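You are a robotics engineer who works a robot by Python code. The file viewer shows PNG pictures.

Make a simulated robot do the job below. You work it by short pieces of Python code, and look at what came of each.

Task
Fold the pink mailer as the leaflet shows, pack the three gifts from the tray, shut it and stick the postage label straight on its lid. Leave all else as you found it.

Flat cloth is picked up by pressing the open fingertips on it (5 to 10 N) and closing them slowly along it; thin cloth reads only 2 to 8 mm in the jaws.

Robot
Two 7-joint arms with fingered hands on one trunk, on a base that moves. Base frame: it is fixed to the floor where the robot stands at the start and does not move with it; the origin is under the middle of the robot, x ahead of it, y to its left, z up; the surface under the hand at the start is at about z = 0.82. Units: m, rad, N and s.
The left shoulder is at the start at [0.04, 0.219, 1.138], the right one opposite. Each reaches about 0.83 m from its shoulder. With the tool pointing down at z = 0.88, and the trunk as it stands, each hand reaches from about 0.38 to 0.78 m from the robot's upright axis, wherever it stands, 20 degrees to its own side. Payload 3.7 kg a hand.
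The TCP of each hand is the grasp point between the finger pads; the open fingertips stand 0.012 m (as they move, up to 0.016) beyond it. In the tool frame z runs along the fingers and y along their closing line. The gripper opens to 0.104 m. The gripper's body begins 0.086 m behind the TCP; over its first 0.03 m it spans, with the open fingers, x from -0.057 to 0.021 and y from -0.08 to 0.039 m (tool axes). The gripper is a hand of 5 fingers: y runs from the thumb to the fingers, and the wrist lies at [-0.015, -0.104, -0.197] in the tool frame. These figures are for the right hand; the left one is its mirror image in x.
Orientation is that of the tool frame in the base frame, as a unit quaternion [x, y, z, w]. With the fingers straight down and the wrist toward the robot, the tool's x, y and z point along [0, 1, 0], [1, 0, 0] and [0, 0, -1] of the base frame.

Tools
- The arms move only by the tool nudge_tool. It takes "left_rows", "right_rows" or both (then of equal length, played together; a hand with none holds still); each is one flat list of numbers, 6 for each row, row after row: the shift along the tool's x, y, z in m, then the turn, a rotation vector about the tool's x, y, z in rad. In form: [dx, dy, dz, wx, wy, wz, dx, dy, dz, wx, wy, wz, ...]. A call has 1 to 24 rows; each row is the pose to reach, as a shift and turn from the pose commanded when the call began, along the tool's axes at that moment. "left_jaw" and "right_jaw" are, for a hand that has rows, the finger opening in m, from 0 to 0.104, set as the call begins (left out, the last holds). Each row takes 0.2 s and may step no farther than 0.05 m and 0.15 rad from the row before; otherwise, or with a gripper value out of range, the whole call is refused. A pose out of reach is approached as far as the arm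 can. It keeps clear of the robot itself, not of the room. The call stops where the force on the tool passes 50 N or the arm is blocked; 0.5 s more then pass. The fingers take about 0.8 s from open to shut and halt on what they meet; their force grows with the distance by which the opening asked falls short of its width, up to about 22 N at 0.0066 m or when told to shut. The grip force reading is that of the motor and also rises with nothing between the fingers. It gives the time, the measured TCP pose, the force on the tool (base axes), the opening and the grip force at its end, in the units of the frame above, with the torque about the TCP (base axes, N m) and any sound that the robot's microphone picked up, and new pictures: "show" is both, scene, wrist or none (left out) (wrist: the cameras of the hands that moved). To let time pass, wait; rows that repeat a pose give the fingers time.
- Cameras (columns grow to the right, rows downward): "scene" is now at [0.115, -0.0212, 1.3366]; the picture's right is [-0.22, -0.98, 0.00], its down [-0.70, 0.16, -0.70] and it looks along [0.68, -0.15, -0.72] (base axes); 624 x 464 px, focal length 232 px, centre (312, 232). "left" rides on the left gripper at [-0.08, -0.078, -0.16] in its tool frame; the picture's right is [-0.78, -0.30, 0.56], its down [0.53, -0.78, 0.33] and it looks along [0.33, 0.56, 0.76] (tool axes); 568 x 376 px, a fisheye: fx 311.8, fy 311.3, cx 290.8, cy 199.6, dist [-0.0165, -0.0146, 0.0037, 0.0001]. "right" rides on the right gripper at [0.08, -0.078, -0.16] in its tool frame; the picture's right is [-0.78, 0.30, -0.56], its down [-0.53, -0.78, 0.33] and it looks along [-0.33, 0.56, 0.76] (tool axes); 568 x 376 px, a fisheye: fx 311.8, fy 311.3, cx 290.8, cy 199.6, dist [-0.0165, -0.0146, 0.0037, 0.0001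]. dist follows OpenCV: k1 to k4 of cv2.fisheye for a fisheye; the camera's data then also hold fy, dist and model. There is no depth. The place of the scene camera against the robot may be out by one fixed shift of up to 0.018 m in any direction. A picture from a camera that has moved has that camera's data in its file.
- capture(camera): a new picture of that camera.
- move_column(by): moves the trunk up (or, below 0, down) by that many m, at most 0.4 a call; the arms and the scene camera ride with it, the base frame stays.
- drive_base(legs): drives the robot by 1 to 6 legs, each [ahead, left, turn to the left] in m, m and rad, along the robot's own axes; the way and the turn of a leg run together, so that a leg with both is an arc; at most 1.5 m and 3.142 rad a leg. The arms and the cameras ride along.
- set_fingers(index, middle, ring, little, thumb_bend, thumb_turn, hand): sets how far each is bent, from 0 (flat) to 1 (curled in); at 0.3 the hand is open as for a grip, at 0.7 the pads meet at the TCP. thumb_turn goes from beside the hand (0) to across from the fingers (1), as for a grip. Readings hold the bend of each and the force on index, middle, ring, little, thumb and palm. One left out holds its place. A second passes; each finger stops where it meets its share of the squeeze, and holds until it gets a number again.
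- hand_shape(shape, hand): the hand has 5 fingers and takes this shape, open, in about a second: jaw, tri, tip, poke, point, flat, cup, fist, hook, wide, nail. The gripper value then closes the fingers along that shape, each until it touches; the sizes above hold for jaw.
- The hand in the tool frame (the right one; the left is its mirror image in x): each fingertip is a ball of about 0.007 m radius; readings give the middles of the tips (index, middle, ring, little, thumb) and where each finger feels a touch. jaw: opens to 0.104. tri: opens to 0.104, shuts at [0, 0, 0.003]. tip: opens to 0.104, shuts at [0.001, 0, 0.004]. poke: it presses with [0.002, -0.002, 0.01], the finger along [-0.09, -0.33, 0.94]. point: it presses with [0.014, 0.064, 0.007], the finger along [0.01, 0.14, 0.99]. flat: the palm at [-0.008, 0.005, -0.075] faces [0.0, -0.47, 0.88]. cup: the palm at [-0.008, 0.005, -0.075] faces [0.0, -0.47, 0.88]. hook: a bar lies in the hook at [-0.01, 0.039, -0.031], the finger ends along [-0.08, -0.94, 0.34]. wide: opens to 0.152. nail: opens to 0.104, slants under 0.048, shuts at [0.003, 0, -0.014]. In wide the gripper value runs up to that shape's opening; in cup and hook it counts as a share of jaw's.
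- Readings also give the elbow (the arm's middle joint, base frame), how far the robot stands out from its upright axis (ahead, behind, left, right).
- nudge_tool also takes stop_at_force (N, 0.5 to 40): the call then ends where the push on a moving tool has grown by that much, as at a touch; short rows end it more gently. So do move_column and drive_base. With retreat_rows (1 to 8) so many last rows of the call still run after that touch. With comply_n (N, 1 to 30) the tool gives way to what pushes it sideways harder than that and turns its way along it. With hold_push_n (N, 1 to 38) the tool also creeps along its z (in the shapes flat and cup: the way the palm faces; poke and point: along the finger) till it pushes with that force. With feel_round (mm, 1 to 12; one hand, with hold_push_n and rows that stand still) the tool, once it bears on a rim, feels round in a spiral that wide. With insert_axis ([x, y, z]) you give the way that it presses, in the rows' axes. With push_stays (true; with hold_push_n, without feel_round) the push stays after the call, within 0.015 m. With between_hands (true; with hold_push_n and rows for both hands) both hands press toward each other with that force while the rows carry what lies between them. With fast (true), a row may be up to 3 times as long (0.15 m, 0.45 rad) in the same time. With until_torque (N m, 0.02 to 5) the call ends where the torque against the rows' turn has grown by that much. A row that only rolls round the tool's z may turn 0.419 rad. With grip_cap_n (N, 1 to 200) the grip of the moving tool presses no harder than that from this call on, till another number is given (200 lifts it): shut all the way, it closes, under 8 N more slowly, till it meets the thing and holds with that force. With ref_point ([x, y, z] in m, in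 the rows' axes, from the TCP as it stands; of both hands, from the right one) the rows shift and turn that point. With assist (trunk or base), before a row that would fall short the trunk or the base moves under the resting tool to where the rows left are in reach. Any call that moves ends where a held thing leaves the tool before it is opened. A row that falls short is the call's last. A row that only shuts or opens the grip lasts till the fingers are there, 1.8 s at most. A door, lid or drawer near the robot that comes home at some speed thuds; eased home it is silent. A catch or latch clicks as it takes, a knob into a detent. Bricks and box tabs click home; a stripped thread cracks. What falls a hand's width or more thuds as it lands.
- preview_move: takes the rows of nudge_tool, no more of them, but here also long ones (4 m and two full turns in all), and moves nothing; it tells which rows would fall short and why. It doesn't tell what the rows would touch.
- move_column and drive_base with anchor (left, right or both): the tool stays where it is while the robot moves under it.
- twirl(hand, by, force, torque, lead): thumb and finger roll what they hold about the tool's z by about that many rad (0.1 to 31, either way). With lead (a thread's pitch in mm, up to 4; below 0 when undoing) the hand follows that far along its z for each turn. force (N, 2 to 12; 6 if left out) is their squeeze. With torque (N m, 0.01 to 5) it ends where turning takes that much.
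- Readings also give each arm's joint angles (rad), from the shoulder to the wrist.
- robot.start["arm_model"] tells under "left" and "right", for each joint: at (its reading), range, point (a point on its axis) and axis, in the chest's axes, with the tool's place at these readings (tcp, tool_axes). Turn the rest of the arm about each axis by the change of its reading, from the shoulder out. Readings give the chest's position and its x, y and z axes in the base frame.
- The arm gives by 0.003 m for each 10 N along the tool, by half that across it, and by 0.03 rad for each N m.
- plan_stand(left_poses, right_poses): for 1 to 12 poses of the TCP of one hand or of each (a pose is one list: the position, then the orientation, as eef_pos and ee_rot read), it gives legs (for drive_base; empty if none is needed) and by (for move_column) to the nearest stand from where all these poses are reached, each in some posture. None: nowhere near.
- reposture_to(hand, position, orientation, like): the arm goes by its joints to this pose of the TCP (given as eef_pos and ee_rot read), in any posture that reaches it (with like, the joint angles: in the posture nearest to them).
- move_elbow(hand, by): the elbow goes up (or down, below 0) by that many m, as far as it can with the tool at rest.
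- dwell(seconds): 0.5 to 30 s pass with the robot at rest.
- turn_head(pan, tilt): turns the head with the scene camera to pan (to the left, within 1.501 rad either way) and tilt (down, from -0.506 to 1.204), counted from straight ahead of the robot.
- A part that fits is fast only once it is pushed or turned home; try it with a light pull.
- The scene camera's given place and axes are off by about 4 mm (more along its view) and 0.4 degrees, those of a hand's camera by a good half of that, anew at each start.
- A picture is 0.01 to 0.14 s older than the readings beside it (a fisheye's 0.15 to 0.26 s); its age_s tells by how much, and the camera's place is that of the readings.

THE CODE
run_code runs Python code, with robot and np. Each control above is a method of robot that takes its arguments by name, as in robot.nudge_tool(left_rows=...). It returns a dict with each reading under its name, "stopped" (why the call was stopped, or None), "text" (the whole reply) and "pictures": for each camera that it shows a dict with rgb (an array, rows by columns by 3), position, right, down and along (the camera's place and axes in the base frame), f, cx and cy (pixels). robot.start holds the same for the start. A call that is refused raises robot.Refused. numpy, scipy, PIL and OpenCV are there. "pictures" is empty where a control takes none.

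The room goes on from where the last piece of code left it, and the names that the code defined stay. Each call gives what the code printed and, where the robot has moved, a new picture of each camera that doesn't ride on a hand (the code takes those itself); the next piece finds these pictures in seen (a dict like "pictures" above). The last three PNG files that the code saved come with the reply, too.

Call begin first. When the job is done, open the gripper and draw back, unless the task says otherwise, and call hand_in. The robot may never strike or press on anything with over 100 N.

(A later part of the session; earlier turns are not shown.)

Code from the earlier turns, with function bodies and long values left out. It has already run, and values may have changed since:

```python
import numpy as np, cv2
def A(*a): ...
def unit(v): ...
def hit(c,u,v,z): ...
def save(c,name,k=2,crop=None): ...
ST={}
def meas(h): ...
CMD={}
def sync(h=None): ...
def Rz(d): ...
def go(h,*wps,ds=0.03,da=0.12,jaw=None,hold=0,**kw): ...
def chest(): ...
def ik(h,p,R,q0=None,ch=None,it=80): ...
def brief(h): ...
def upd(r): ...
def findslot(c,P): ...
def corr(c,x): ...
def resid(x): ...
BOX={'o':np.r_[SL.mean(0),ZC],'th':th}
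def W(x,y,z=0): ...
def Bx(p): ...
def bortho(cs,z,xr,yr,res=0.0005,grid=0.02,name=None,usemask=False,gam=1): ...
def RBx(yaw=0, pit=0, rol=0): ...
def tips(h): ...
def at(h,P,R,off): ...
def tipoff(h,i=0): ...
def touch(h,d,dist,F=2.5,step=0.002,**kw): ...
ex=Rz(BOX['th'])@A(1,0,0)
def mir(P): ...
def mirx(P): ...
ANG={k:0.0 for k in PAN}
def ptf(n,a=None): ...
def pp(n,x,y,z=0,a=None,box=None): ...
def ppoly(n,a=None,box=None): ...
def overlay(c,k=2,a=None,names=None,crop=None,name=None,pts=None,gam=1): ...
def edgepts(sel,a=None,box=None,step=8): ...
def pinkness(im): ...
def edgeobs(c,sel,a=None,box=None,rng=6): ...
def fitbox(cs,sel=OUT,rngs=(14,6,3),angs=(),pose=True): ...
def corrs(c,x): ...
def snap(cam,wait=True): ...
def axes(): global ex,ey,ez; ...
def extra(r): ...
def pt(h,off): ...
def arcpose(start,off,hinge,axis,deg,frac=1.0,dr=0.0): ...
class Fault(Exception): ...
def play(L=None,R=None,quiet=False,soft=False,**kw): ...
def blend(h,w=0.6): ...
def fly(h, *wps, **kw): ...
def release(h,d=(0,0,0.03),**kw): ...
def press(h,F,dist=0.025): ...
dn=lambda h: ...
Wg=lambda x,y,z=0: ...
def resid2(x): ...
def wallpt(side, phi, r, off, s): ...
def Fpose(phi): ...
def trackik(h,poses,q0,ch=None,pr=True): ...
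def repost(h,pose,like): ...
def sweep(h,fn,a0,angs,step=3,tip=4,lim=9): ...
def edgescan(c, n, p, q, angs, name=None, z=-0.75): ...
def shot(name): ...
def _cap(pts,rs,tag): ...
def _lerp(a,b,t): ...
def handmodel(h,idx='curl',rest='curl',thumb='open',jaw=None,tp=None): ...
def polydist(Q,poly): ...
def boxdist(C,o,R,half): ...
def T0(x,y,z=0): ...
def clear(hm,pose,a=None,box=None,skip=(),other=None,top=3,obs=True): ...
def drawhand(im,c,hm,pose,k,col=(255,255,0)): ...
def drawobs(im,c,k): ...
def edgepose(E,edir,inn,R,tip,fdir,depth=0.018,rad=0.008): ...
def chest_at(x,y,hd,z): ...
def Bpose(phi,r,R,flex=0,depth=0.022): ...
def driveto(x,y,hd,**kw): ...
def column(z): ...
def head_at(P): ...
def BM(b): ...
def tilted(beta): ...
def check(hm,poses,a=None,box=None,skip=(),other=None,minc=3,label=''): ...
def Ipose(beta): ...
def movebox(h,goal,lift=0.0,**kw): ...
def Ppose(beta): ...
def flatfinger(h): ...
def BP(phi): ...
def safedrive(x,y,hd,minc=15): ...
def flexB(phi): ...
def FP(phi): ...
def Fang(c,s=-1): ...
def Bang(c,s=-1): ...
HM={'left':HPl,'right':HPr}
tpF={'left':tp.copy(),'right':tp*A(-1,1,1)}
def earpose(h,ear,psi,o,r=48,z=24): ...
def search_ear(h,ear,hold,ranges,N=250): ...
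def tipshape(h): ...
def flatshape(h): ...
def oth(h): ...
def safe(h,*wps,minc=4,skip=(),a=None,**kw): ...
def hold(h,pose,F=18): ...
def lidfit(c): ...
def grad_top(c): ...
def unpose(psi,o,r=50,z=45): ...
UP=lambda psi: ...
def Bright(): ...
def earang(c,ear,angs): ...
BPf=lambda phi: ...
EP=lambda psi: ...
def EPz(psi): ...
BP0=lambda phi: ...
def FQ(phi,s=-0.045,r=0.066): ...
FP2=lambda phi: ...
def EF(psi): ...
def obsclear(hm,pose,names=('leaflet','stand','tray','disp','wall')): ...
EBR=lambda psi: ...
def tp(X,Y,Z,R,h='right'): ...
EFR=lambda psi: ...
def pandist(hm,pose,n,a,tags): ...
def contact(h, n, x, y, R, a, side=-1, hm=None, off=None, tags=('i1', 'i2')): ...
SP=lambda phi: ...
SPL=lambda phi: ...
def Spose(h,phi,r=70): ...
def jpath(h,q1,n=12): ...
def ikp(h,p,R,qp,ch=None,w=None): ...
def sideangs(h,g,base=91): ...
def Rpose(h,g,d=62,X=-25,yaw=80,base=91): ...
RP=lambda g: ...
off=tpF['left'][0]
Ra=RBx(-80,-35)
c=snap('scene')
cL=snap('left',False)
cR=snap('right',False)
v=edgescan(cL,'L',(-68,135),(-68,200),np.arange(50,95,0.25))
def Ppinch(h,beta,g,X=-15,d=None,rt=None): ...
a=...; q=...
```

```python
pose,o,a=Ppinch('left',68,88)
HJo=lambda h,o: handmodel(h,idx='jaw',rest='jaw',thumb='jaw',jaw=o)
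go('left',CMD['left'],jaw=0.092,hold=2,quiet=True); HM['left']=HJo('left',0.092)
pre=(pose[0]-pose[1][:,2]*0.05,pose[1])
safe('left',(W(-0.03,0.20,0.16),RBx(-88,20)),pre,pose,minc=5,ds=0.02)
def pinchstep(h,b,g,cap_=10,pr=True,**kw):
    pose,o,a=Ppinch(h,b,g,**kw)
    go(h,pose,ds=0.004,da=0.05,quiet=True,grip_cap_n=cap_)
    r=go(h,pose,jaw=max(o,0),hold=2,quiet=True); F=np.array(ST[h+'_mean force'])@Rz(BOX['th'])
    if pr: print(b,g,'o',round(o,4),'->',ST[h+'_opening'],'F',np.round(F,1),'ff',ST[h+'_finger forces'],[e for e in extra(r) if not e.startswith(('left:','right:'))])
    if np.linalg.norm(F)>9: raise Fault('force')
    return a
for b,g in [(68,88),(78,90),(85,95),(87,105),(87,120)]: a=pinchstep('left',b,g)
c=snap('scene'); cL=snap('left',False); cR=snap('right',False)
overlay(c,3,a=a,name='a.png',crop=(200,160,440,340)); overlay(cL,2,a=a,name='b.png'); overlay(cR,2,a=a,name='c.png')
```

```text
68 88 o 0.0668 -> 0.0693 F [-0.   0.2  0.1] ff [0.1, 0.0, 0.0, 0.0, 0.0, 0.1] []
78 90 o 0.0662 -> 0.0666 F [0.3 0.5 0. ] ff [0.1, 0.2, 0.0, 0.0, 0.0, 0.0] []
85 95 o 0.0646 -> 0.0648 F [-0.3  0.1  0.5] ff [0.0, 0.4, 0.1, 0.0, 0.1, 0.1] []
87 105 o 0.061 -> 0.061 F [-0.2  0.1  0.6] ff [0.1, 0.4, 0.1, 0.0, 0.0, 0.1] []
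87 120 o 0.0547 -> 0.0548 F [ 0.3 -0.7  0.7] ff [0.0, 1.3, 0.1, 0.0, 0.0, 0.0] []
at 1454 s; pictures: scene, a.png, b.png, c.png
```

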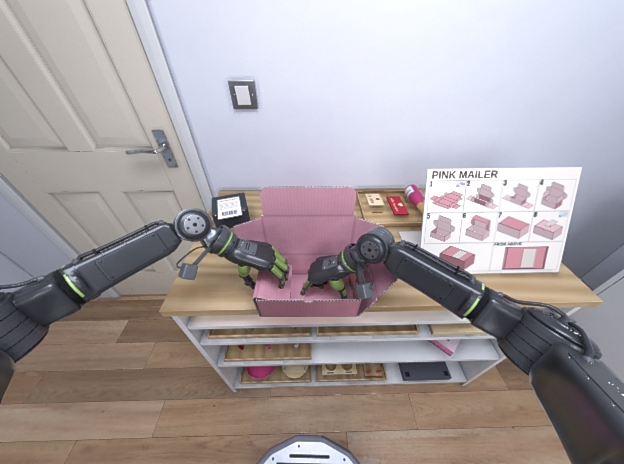

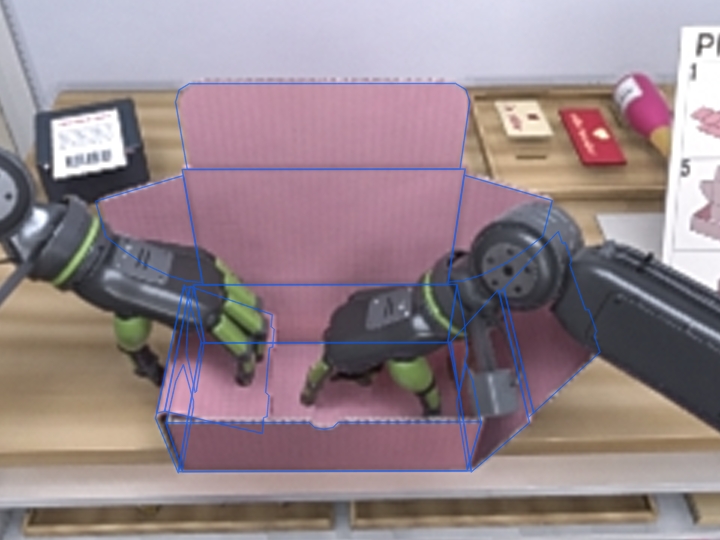

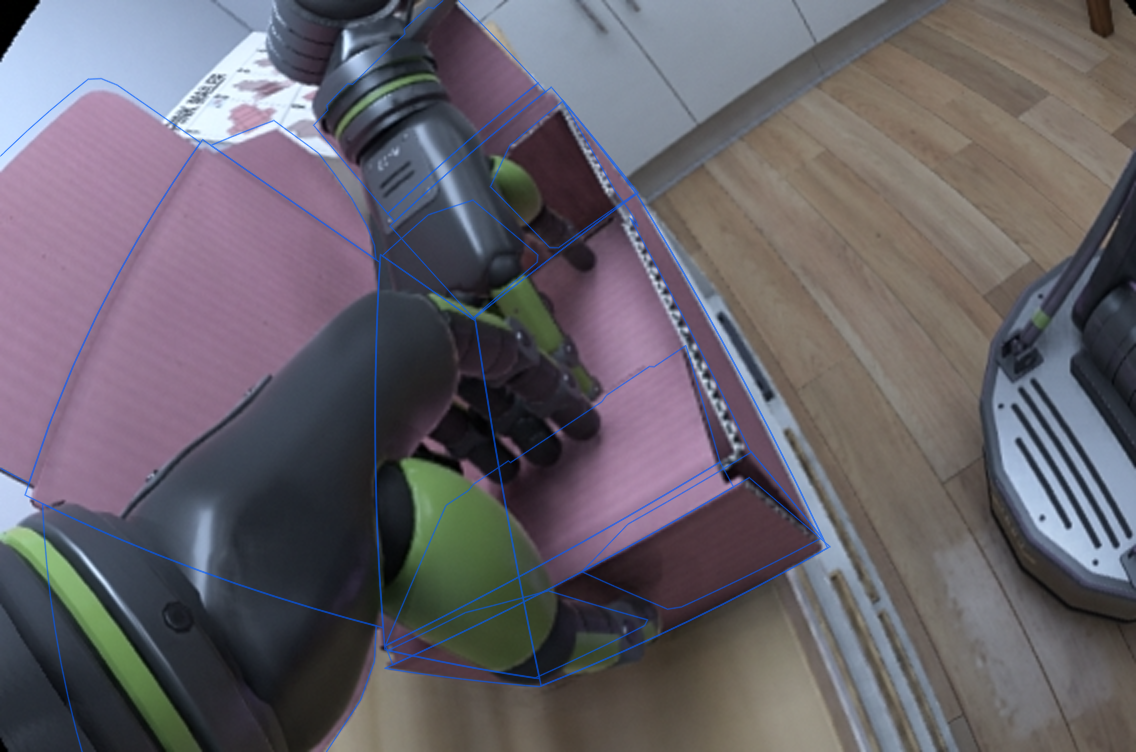

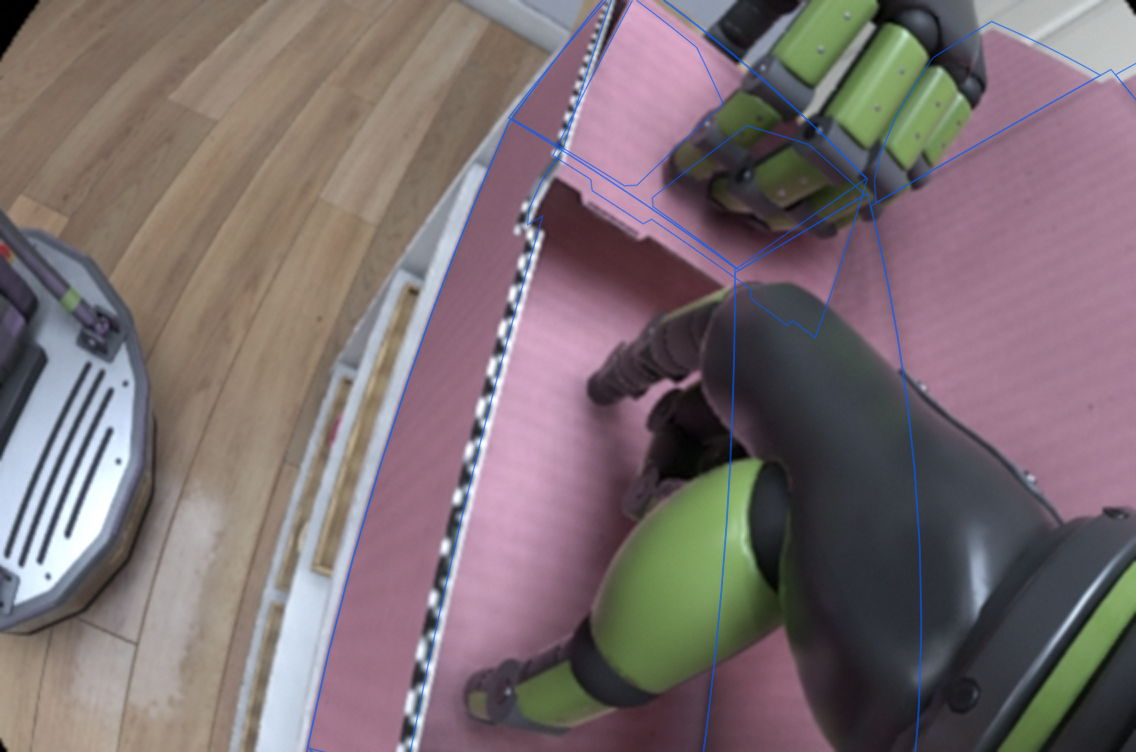

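```python
for b,g in [(89,128),(89.5,136),(90,144),(90,152),(90,160)]: a=pinchstep('left',b,g)
c=snap('scene'); cL=snap('left',False); cR=snap('right',False)
overlay(c,3,a=a,name='a.png',crop=(200,160,440,340)); save(cL,'b.png',2); overlay(cR,3,a=a,name='c.png',crop=(220,0,520,200))
```

```text
89 128 o 0.0509 -> 0.0506 F [ 0.2 -0.4  0.8] ff [0.2, 0.8, 0.0, 0.0, 0.0, 0.0] []
89.5 136 o 0.0463 -> 0.0475 F [ 0.3 -0.6  1.2] ff [0.6, 0.9, 0.1, 0.0, 0.0, 0.1] []
90 144 o 0.041 -> 0.0418 F [ 0.4 -0.8  0.8] ff [0.8, 0.6, 0.1, 0.0, 0.0, 0.0] []
90 152 o 0.0349 -> 0.033 F [ 0.1 -0.7  0.4] ff [0.9, 0.8, 0.1, 0.0, 0.7, 0.0] []
L p=[ 0.3888 -0.1183  0.8649] err=[ 0.9 -2.9  1.7] ang=0.011 F=[0.1, -1.2, 0.7] T=[0.0, 0.01, -0.01] open=0.0373 ff=[0.3, 0.7, 0.0, 0.0, 0.0, 0.1]
  >> ['left: [[-0.0059, 0.0206, 0.0065], [0.0111, 0.0194, 0.0071], -, -, -]', 'right: [[0.0029, 0.0569, 0.0087], -, -, -, [0.0043, -0.0637, 0.0082]]', 'stopped in row 2 (left hand): the held thing left the tool; the commanded pose is now the measured one']
Traceback (most recent call last):
  File "code127", line 1, in <module>
    for b,g in [(89,128),(89.5,136),(90,144),(90,152),(90,160)]: a=pinchstep('left',b,g)
                                                                   ~~~~~~~~~^^^^^^^^^^^^
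  File "code126", line 8, in pinchstep
    go(h,pose,ds=0.004,da=0.05,quiet=True,grip_cap_n=cap_)
    ~~^^^^^^^^^^^^^^^^^^^^^^^^^^^^^^^^^^^^^^^^^^^^^^^^^^^^
  File "code30", line 24, in play
    if r['bad'] and not soft: raise Fault('move fell short or stopped')
                              ^^^^^^^^^^^^^^^^^^^^^^^^^^^^^^^^^^^^^^^^^
Fault: move fell short or stopped
at 1466 s; pictures: scene
```

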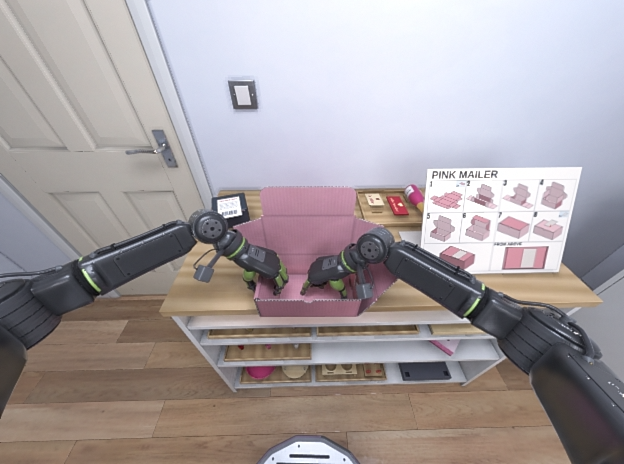

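```python
a=Ppinch('left',90,155)[2]
c=snap('scene'); cL=snap('left',False); cR=snap('right',False)
overlay(c,3,a=a,name='a.png',crop=(200,160,440,340)); overlay(cL,2,a=a,name='b.png'); overlay(cR,3,a=a,name='c.png',crop=(220,0,520,200))
print(brief('left'),[Bx(t) for t in tips('left')])
```

```text
L p=[ 0.3887 -0.1182  0.8649] err=[-0.1  0.1  0. ] ang=0.000 F=[0.0, -0.8, 0.3] T=[-0.05, 0.05, 0.0] open=0.0367 ff=[0.6, 0.5, 0.0, 0.1, 0.0, 0.1] meanF=[-0.34, -0.74, 0.18] [array([-0.0205,  0.0838,  0.0374]), array([-0.0033,  0.0837,  0.038 ]), array([0.0143, 0.0832, 0.0414]), array([0.0291, 0.0802, 0.0531]), array([-0.0141,  0.1339,  0.0412])]
at 1470 s; pictures: scene, a.png, b.png, c.png
```

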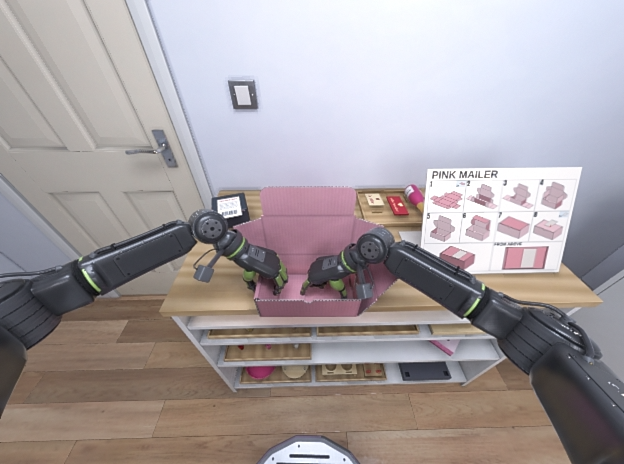

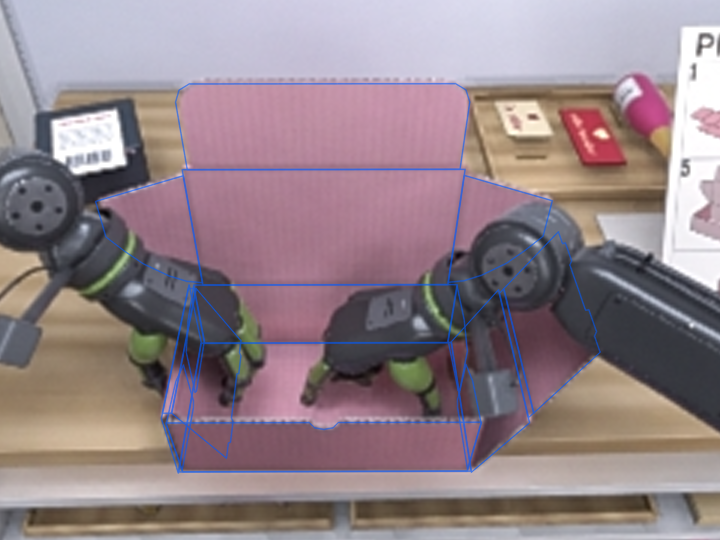

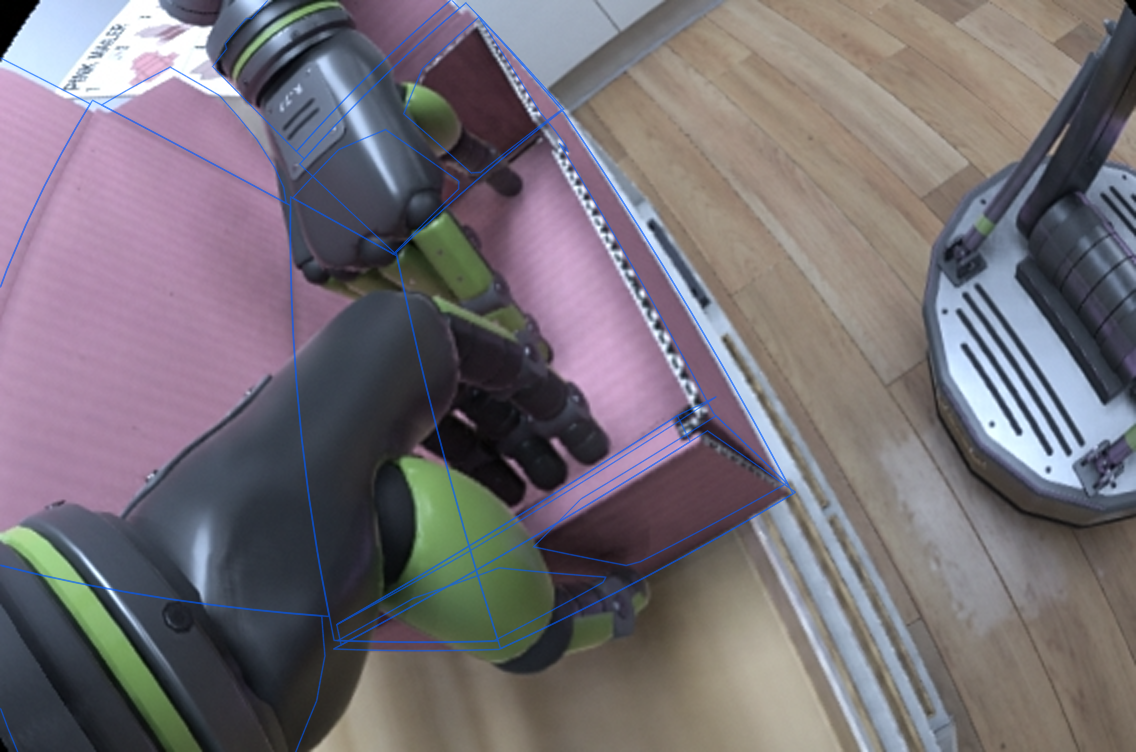

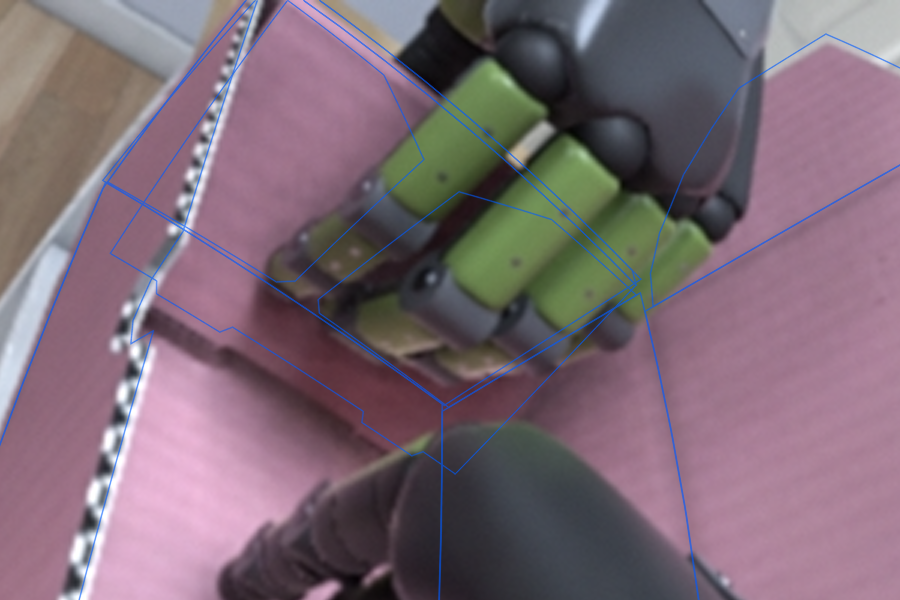

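```python
def pinchstep(h,b,g,cap_=10,pr=True,do=0,**kw):
    pose,o,a=Ppinch(h,b,g,**kw)
    r=go(h,pose,ds=0.005,da=0.06,jaw=max(o+do,0),hold=3,quiet=True,grip_cap_n=cap_,soft=True); F=np.array(ST[h+'_mean force'])@Rz(BOX['th'])
    if pr: print(b,g,'o',round(o,4),'->',ST[h+'_opening'],'F',np.round(F,1),'ff',ST[h+'_finger forces'],'Y',np.round([Bx(t)[1] for t in tips(h)],4)[[0,1,4]],[e for e in extra(r) if not e.startswith(('left:','right:'))])
    if np.linalg.norm(F)>9: raise Fault('force')
    return a
for b,g in [(90,160),(90,165),(90,170)]: a=pinchstep('left',b,g)
c=snap('scene'); cL=snap('left',False); cR=snap('right',False)
overlay(cL,4,a=a,name='b.png',crop=(250,150,420,300)); overlay(cR,3,a=a,name='c.png',crop=(220,0,520,200))
```

```text
90 160 o 0.0284 -> 0.0274 F [ 0.  -0.7  0.4] ff [1.1, 0.7, 0.0, 0.0, 3.5, 0.0] Y [0.0933 0.0922 0.1283] []
90 165 o 0.0241 -> 0.0225 F [-1.2 -2.   2.4] ff [2.2, 2.4, 0.1, 0.1, 1.3, 0.0] Y [0.0954 0.095  0.1304] []
L p=[ 0.3872 -0.1122  0.8637] err=[-0.6 -1.2  3.8] ang=0.009 F=[-0.6, -1.6, 0.5] T=[-0.08, 0.03, -0.06] open=0.0227 ff=[4.0, 3.5, 0.3, 0.0, 5.7, 0.0]
  >> ['left: [[-0.0057, 0.0141, 0.0048], [0.0112, 0.0142, 0.0059], -, -, [0.0001, -0.0098, 0.0019]]', 'right: [[0.0033, 0.0586, 0.0092], -, -, -, [0.0029, -0.0628, 0.0079]]', 'stopped in row 2 (left hand): the held thing left the tool; the commanded pose is now the measured one']
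Traceback (most recent call last):
  File "code129", line 7, in <module>
    for b,g in [(90,160),(90,165),(90,170)]: a=pinchstep('left',b,g)
                                               ~~~~~~~~~^^^^^^^^^^^^
  File "code129", line 3, in pinchstep
    r=go(h,pose,ds=0.005,da=0.06,jaw=max(o+do,0),hold=3,quiet=True,grip_cap_n=cap_,soft=True); F=np.array(ST[h+'_mean force'])@Rz(BOX['th'])
                                                                                                          ~~^^^^^^^^^^^^^^^^^
KeyError: 'left_mean force'
at 1476 s; pictures: scene
```

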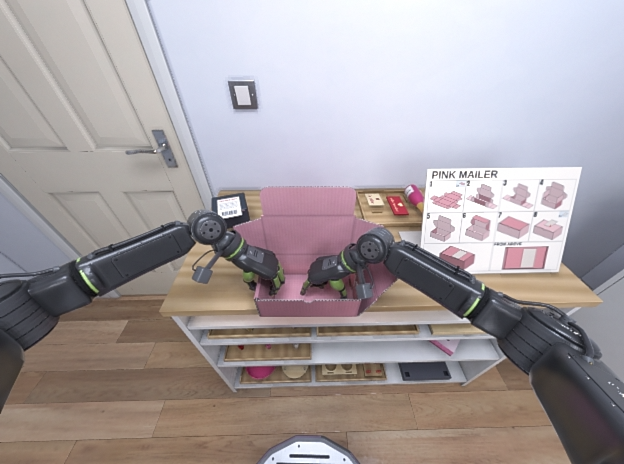

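```python
a=Ppinch('left',90,166)[2]
c=snap('scene'); cL=snap('left',False); cR=snap('right',False)
print(brief('left'),[Bx(t) for t in tips('left')])
save(cL,'a.png',6,crop=(270,160,420,290)); overlay(cL,6,a=a,name='b.png',crop=(270,160,420,290)); 
i1=overlay(cR,4,a=a,crop=(240,20,480,180),gam=0.7); i0=overlay(cR,4,names=[],crop=(240,20,480,180),gam=0.7); save(np.vstack([i0,i1]),'c.png',1)
```

```text
L p=[ 0.3872 -0.1124  0.8637] err=[ 0.  -0.2  0. ] ang=0.003 F=[-0.7, -1.4, 0.8] T=[-0.1, -0.06, -0.06] open=0.0227 ff=[3.8, 3.7, 1.1, 0.1, 6.0, 0.0] meanF=[-0.09, -2.27, 0.25] [array([-0.0222,  0.0953,  0.0361]), array([-0.0041,  0.0949,  0.0365]), array([0.0128, 0.0954, 0.0401]), array([0.0273, 0.0976, 0.0527]), array([-0.0158,  0.1302,  0.0406])]
at 1479 s; pictures: scene, a.png, b.png, c.png
```

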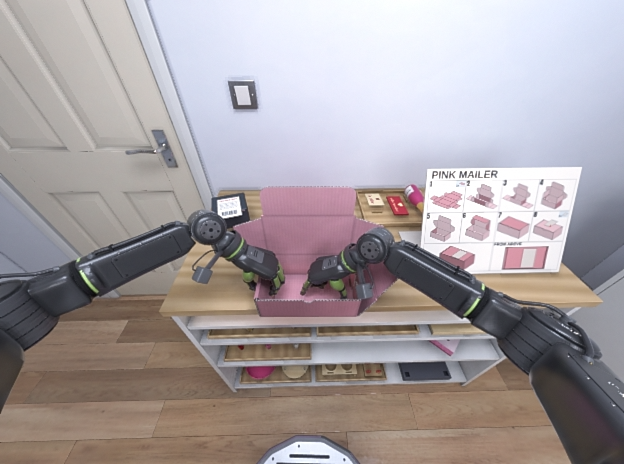

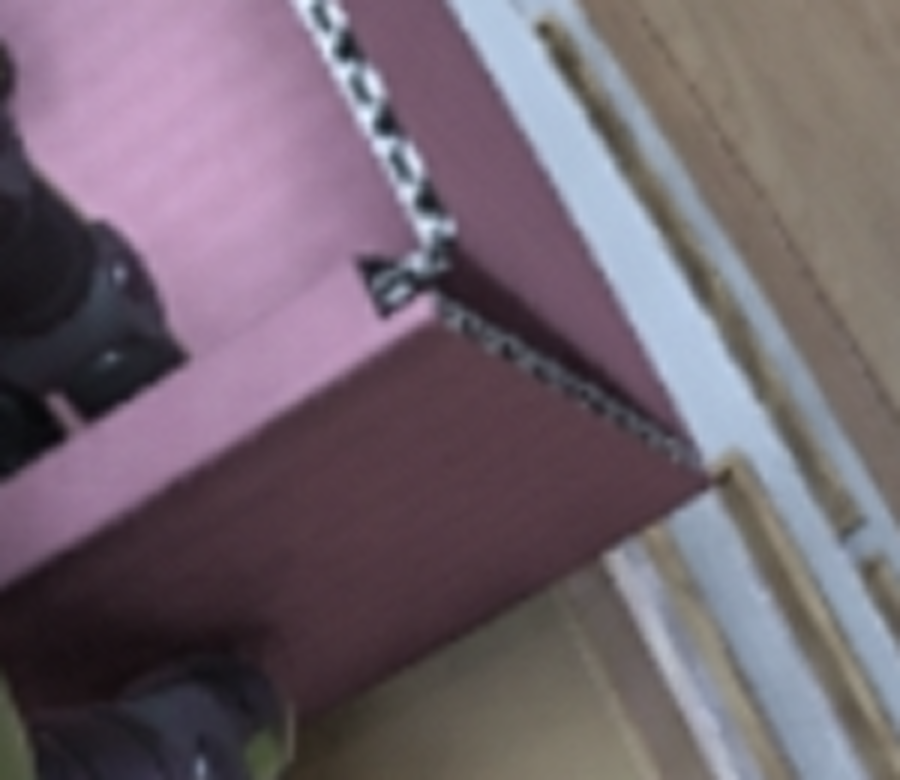

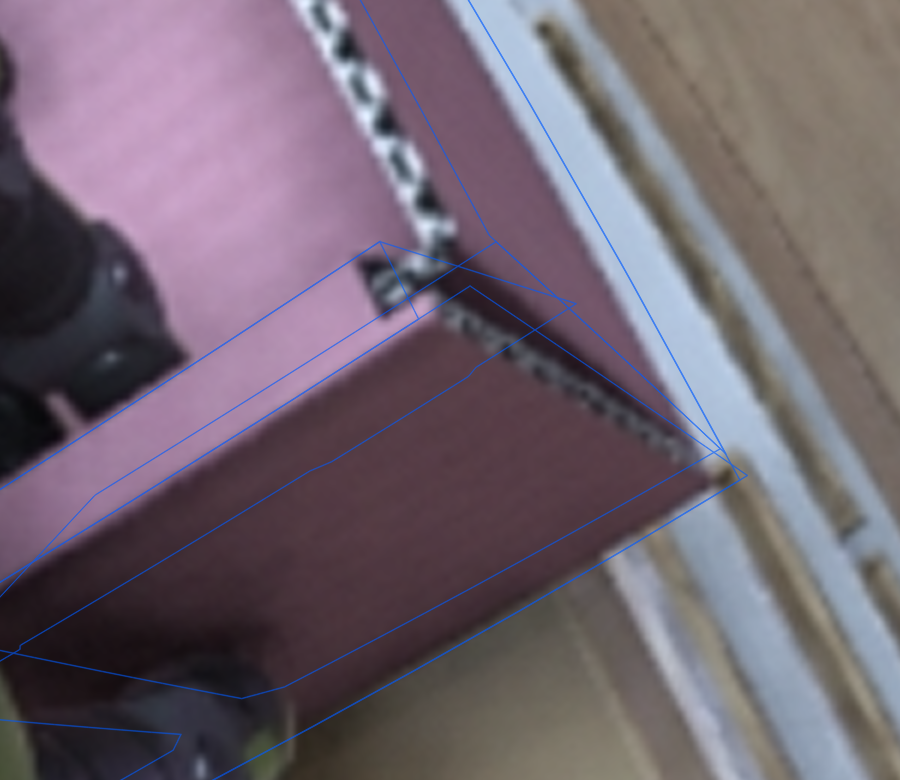

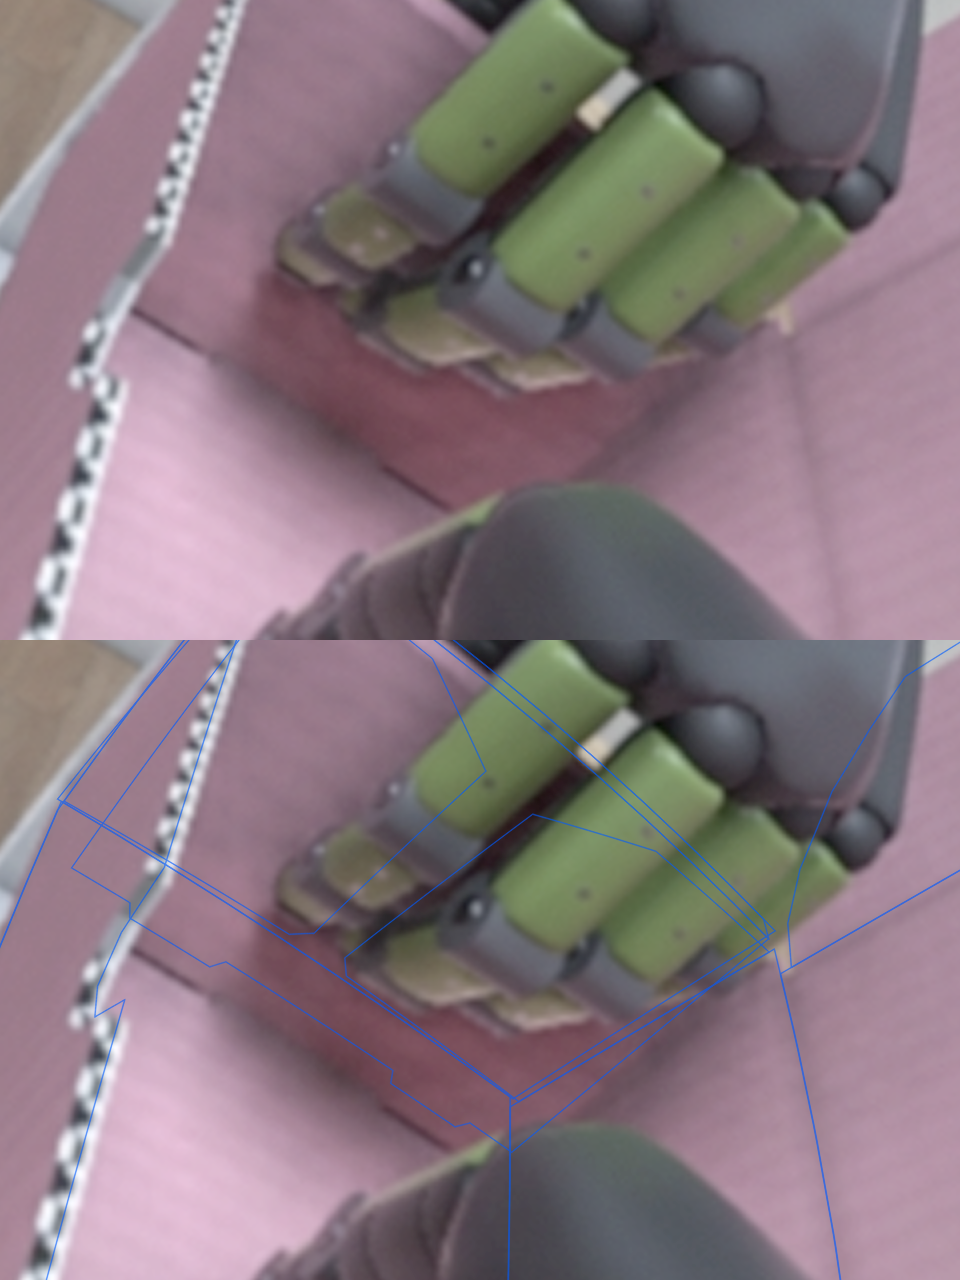

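```python
for u,v in [(135,313),(205,352),(385,468),(445,505)]:
    print(Bx(hit(cR,240+(u+0.5)/4-0.5,20+(v+0.5)/4-0.5,0.822)))
# ease the pinch, slide lower
p,R=meas('left'); sync('left')
go('left',CMD['left'],jaw=0.030,hold=2,quiet=True,soft=True); print(brief('left'))
Rv=RBx(-90,0,0)
for z in (0.036,0.030,0.025):
    r=go('left',(W(-0.017,0.1105,z),Rv),ds=0.003,hold=2,jaw=0.031,quiet=True,soft=True); print(brief('left'),np.round([Bx(t) for t in tips('left')],4)[[0,1,4]].tolist())
cR=snap('right'); cL=snap('left',False); overlay(cR,4,names=[],crop=(240,20,480,180),gam=0.7,name='c.png'); save(cL,'b.png',2)
```

```text
[-0.0403  0.0913  0.    ]
[-0.0229  0.0922  0.    ]
[0.0268 0.0917 0.    ]
[0.0454 0.0925 0.    ]
L p=[ 0.3871 -0.1124  0.863 ] err=[-0.1  0.  -0.7] ang=0.003 F=[-0.2, -0.1, 0.7] T=[-0.01, -0.04, 0.03] open=0.0294 ff=[0.4, 0.4, 0.2, 0.0, 0.0, 0.0] meanF=[-0.22, -1.63, 0.43]
L p=[ 0.3868 -0.1159  0.8579] err=[ 0.9 -0.1 -0.1] ang=0.003 F=[1.3, -0.6, 0.8] T=[-0.05, 0.01, 0.01] open=0.0307 ff=[0.4, 0.3, 0.0, 0.0, 0.3, 0.0] meanF=[0.15, -0.49, 0.43] [[-0.0203, 0.0879, 0.0319], [-0.0062, 0.0889, 0.0307], [-0.0161, 0.1303, 0.0331]]
L p=[ 0.3861 -0.1156  0.852 ] err=[0.2 0.2 0. ] ang=0.002 F=[0.1, -1.0, 0.3] T=[0.0, -0.01, 0.0] open=0.0318 ff=[0.0, 0.4, 0.8, 0.0, 0.1, 0.0] meanF=[-0.01, -0.21, 0.24] [[-0.021, 0.0869, 0.0275], [-0.0053, 0.0884, 0.0268], [-0.0173, 0.1304, 0.0271]]
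L p=[ 0.3873 -0.1164  0.8466] err=[ 1.4 -0.6 -0.4] ang=0.003 F=[0.6, -0.4, 1.1] T=[0.02, 0.0, 0.0] open=0.0308 ff=[0.3, 0.8, 0.0, 0.0, 0.0, 0.1] meanF=[-0.01, -1.08, 0.43] [[-0.0216, 0.0867, 0.0207], [-0.0048, 0.0868, 0.0205], [-0.0151, 0.1344, 0.0215]]
at 1489 s; pictures: scene, c.png, b.png
```

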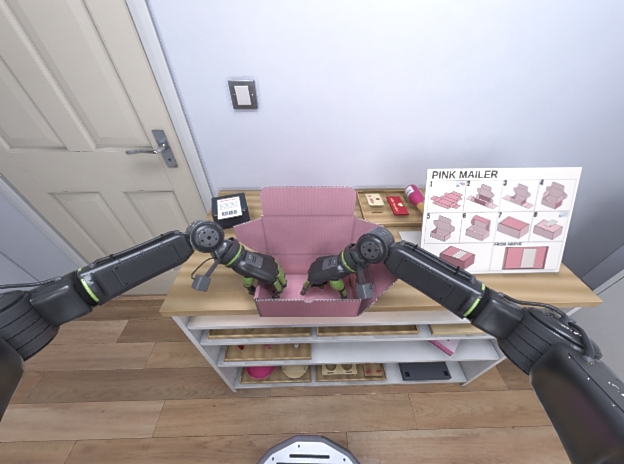

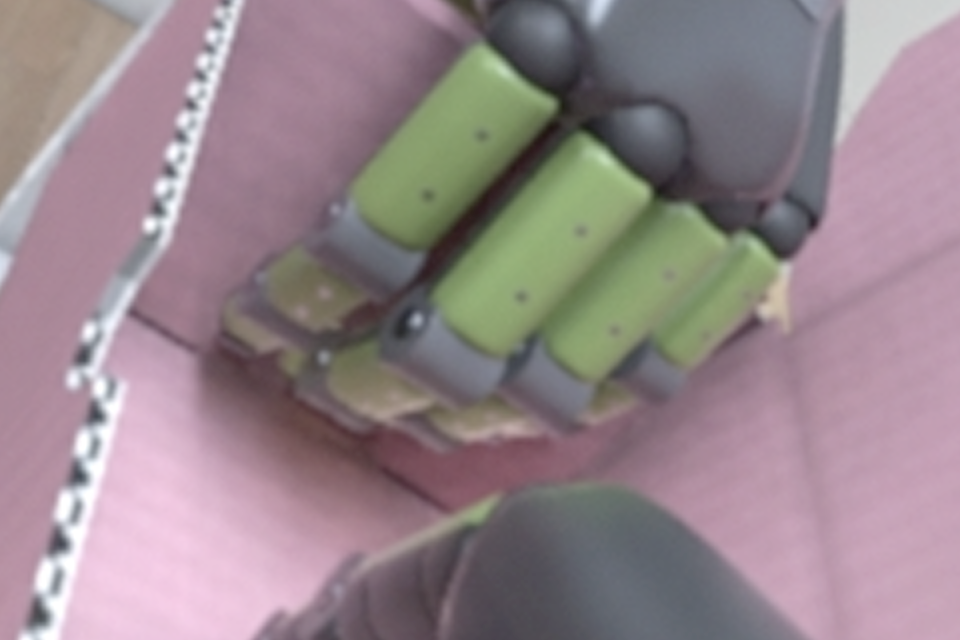

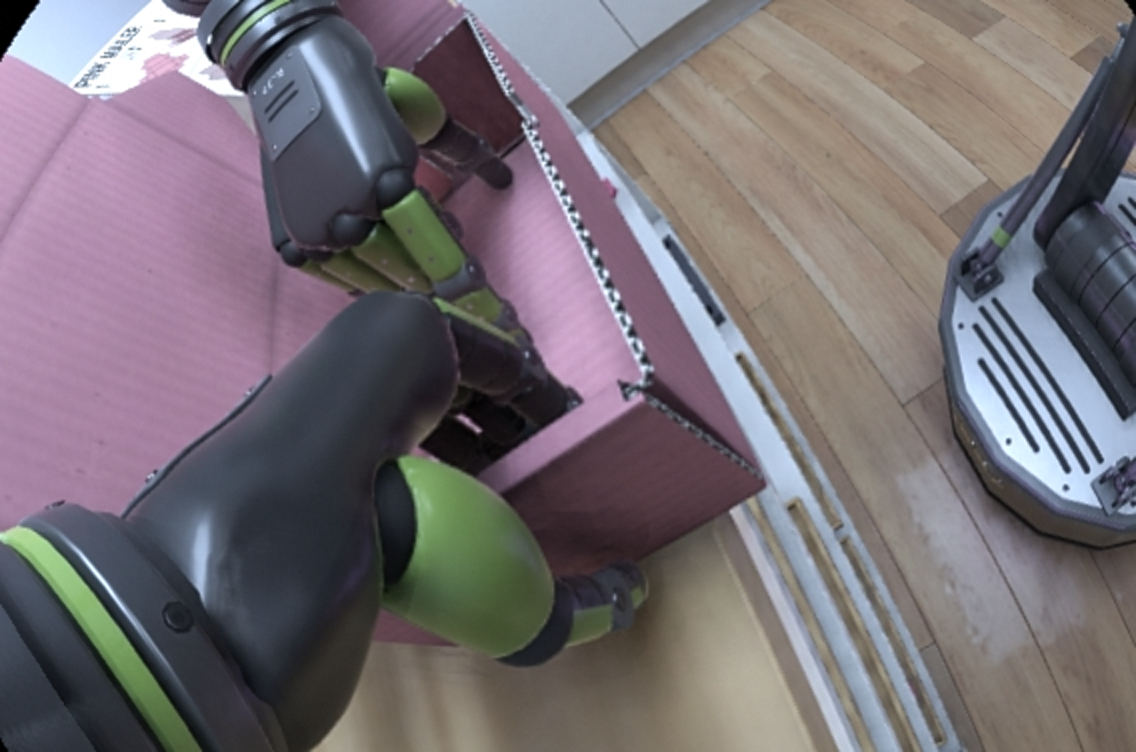

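```python
def squeeze(h,o,Yt,z,cap_,X=-0.017,R=None):
    s=-1 if h=='right' else 1
    r=go(h,(W(X,s*(Yt-(0.015+max(o,0.008))/2),z),RBx(-s*90) if R is None else R),ds=0.004,hold=4,jaw=max(o,0),quiet=True,soft=True,grip_cap_n=cap_)
    print('o',o,'->',ST[h+'_opening'],'F',np.round(np.array(ST[h+'_contact_force'])@Rz(BOX['th']),1),'ff',ST[h+'_finger forces'],'Y',np.round([Bx(t)[1] for t in tips(h)],4)[[0,1,4]],[e for e in extra(r) if not e.startswith(('left:','right:'))])
    return r
z=0.025
for o in (0.027,0.023,0.019):
    z+=0.001; squeeze('left',o,0.1310,z,16)
    if ST['left_opening']>o+0.004: break
cR=snap('right'); cL=snap('left',False); overlay(cR,4,names=[],crop=(240,20,480,180),gam=0.7,name='c.png'); save(cL,'b.png',2)
```

```text
o 0.027 -> 0.0285 F [-0.  -2.1  0.3] ff [0.9, 0.1, 0.7, 0.1, 0.5, 0.0] Y [0.0888 0.0868 0.1299] []
o 0.023 -> 0.0247 F [-0.9 -0.5 -0.9] ff [2.1, 1.0, 1.2, 0.0, 3.1, 0.0] Y [0.093  0.092  0.1306] []
o 0.019 -> 0.0206 F [-0.  -1.  -1.3] ff [3.0, 1.2, 0.5, 0.1, 3.6, 0.1] Y [0.0955 0.0939 0.1301] []
at 1497 s; pictures: scene, c.png, b.png
```

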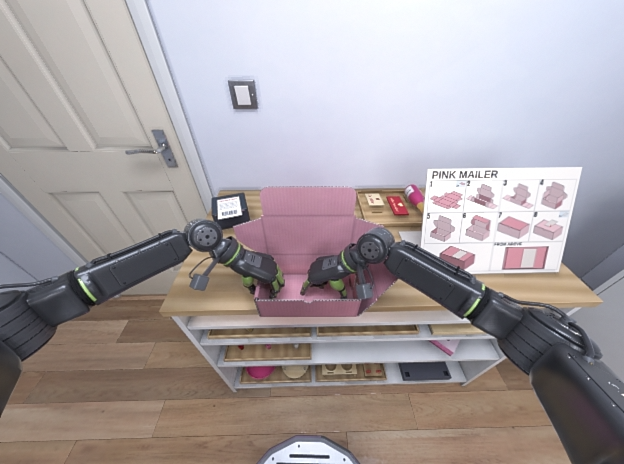

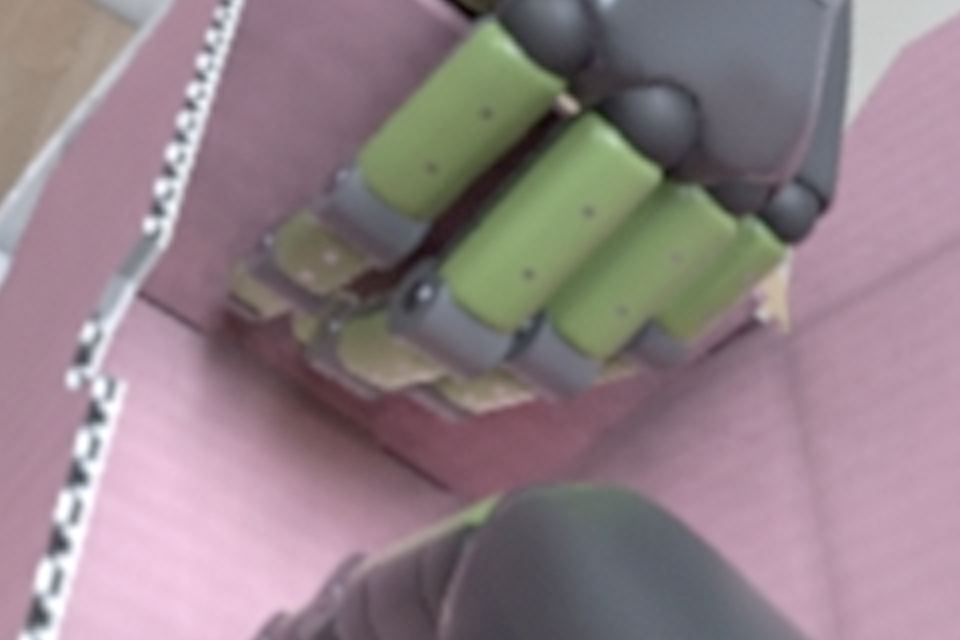

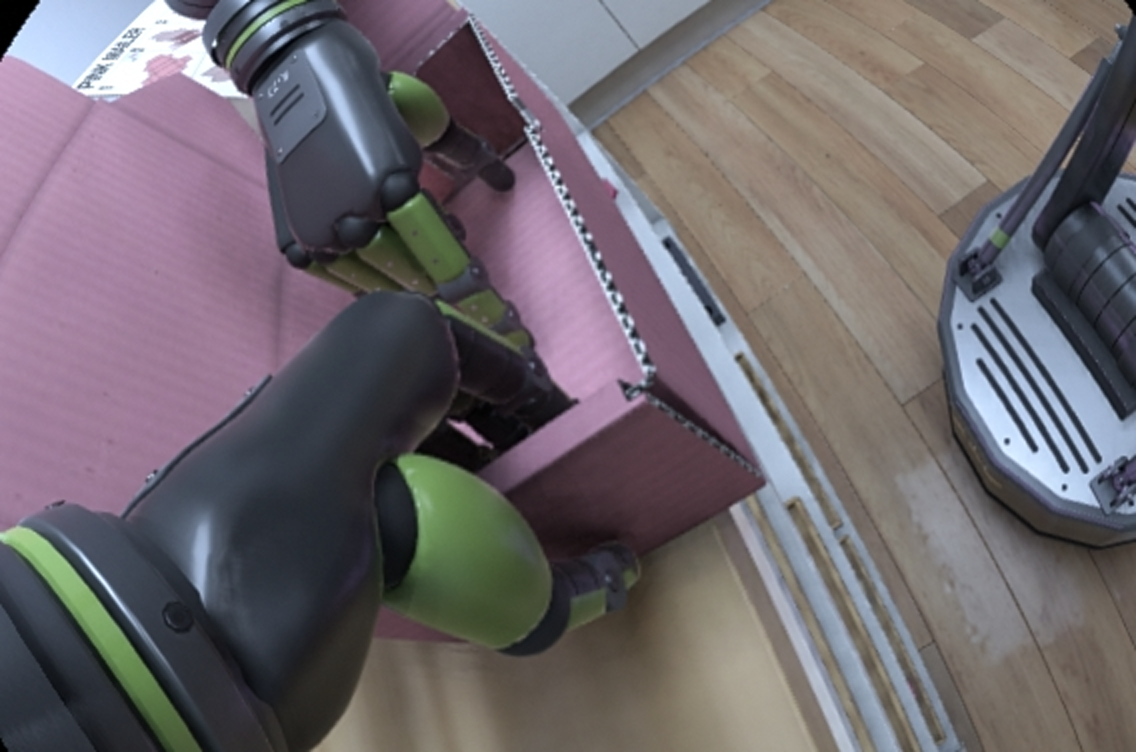

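```python
for o in (0.015,0.011,0.007,0.003):
    z+=0.001; r=squeeze('left',o,0.1310,z,14)
    if ST['left_opening']>o+0.0045 or 'click' in r['text']: break
cR=snap('right'); cL=snap('left',False); overlay(cR,4,names=[],crop=(240,20,480,180),gam=0.7,name='c.png'); save(cL,'b.png',2)
```

```text
o 0.015 -> 0.0196 F [ 2.2 -2.2 -2. ] ff [7.0, 2.9, 0.3, 1.1, 9.5, 0.0] Y [0.0993 0.099  0.1294] []
at 1502 s; pictures: scene, c.png, b.png
```

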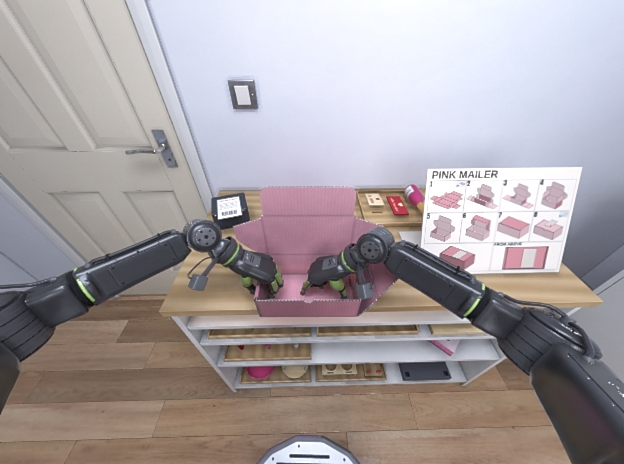

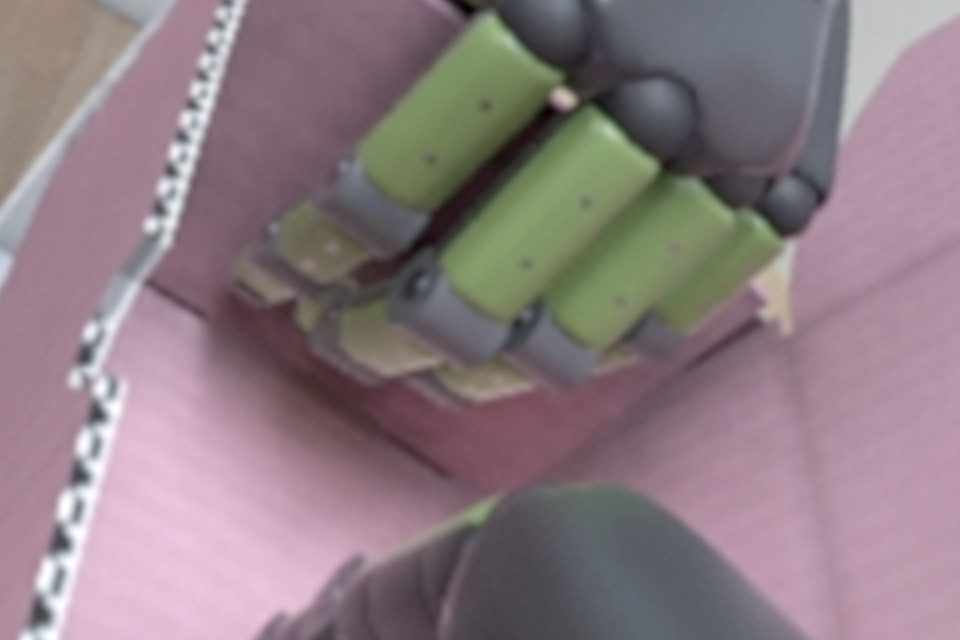

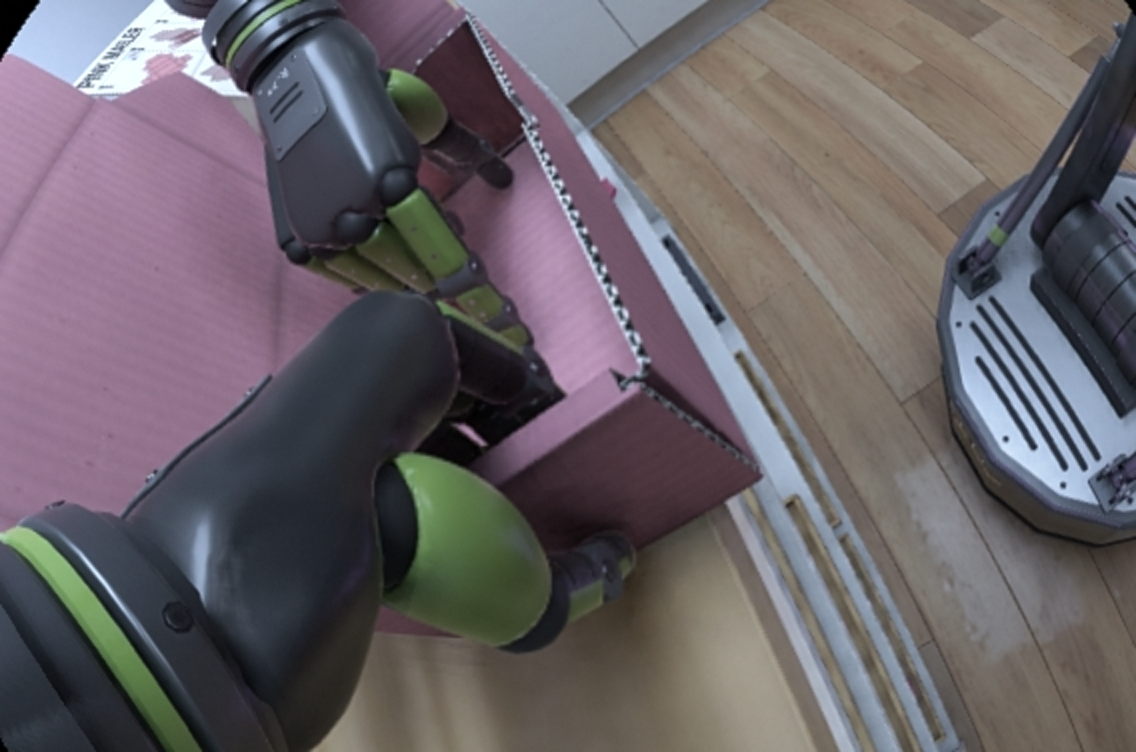

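```python
for o in (0.012,0.009,0.006,0.003):
    oo=ST['left_opening']
    r=go('left',(W(-0.017,0.1310-(0.015+max(oo-0.003,0.008))/2,z),RBx(-90)),ds=0.004,hold=5,jaw=o,quiet=True,soft=True,grip_cap_n=19)
    print('o',o,'->',ST['left_opening'],'F',np.round(np.array(ST['left_contact_force'])@Rz(BOX['th']),1),'ff',ST['left_finger forces'],'Y',np.round([Bx(t)[1] for t in tips('left')],4)[[0,1,4]],[e for e in extra(r) if not e.startswith(('left:','right:'))])
    if 'click' in r['text']: break
cR=snap('right'); cL=snap('left',False); overlay(cR,4,names=[],crop=(240,20,480,180),gam=0.7,name='c.png'); save(cL,'b.png',2)
```

```text
o 0.012 -> 0.014 F [-0.1  2.2 -0.2] ff [2.9, 0.9, 0.5, 0.7, 7.5, 0.0] Y [0.1027 0.1026 0.1298] []
o 0.009 -> 0.0113 F [-1.7  0.9 -0.6] ff [1.0, 0.1, 0.2, 0.9, 3.7, 0.0] Y [0.1052 0.1061 0.129 ] []
o 0.006 -> 0.0081 F [-0.4 -0.7 -0.6] ff [1.6, 0.6, 1.3, 1.3, 3.6, 0.0] Y [0.1074 0.1064 0.128 ] []
o 0.003 -> 0.0058 F [-0.2 -1.6 -0.4] ff [3.8, 1.9, 1.2, 2.5, 8.2, 0.0] Y [0.1086 0.1062 0.1278] []
at 1513 s; pictures: scene, c.png, b.png
```

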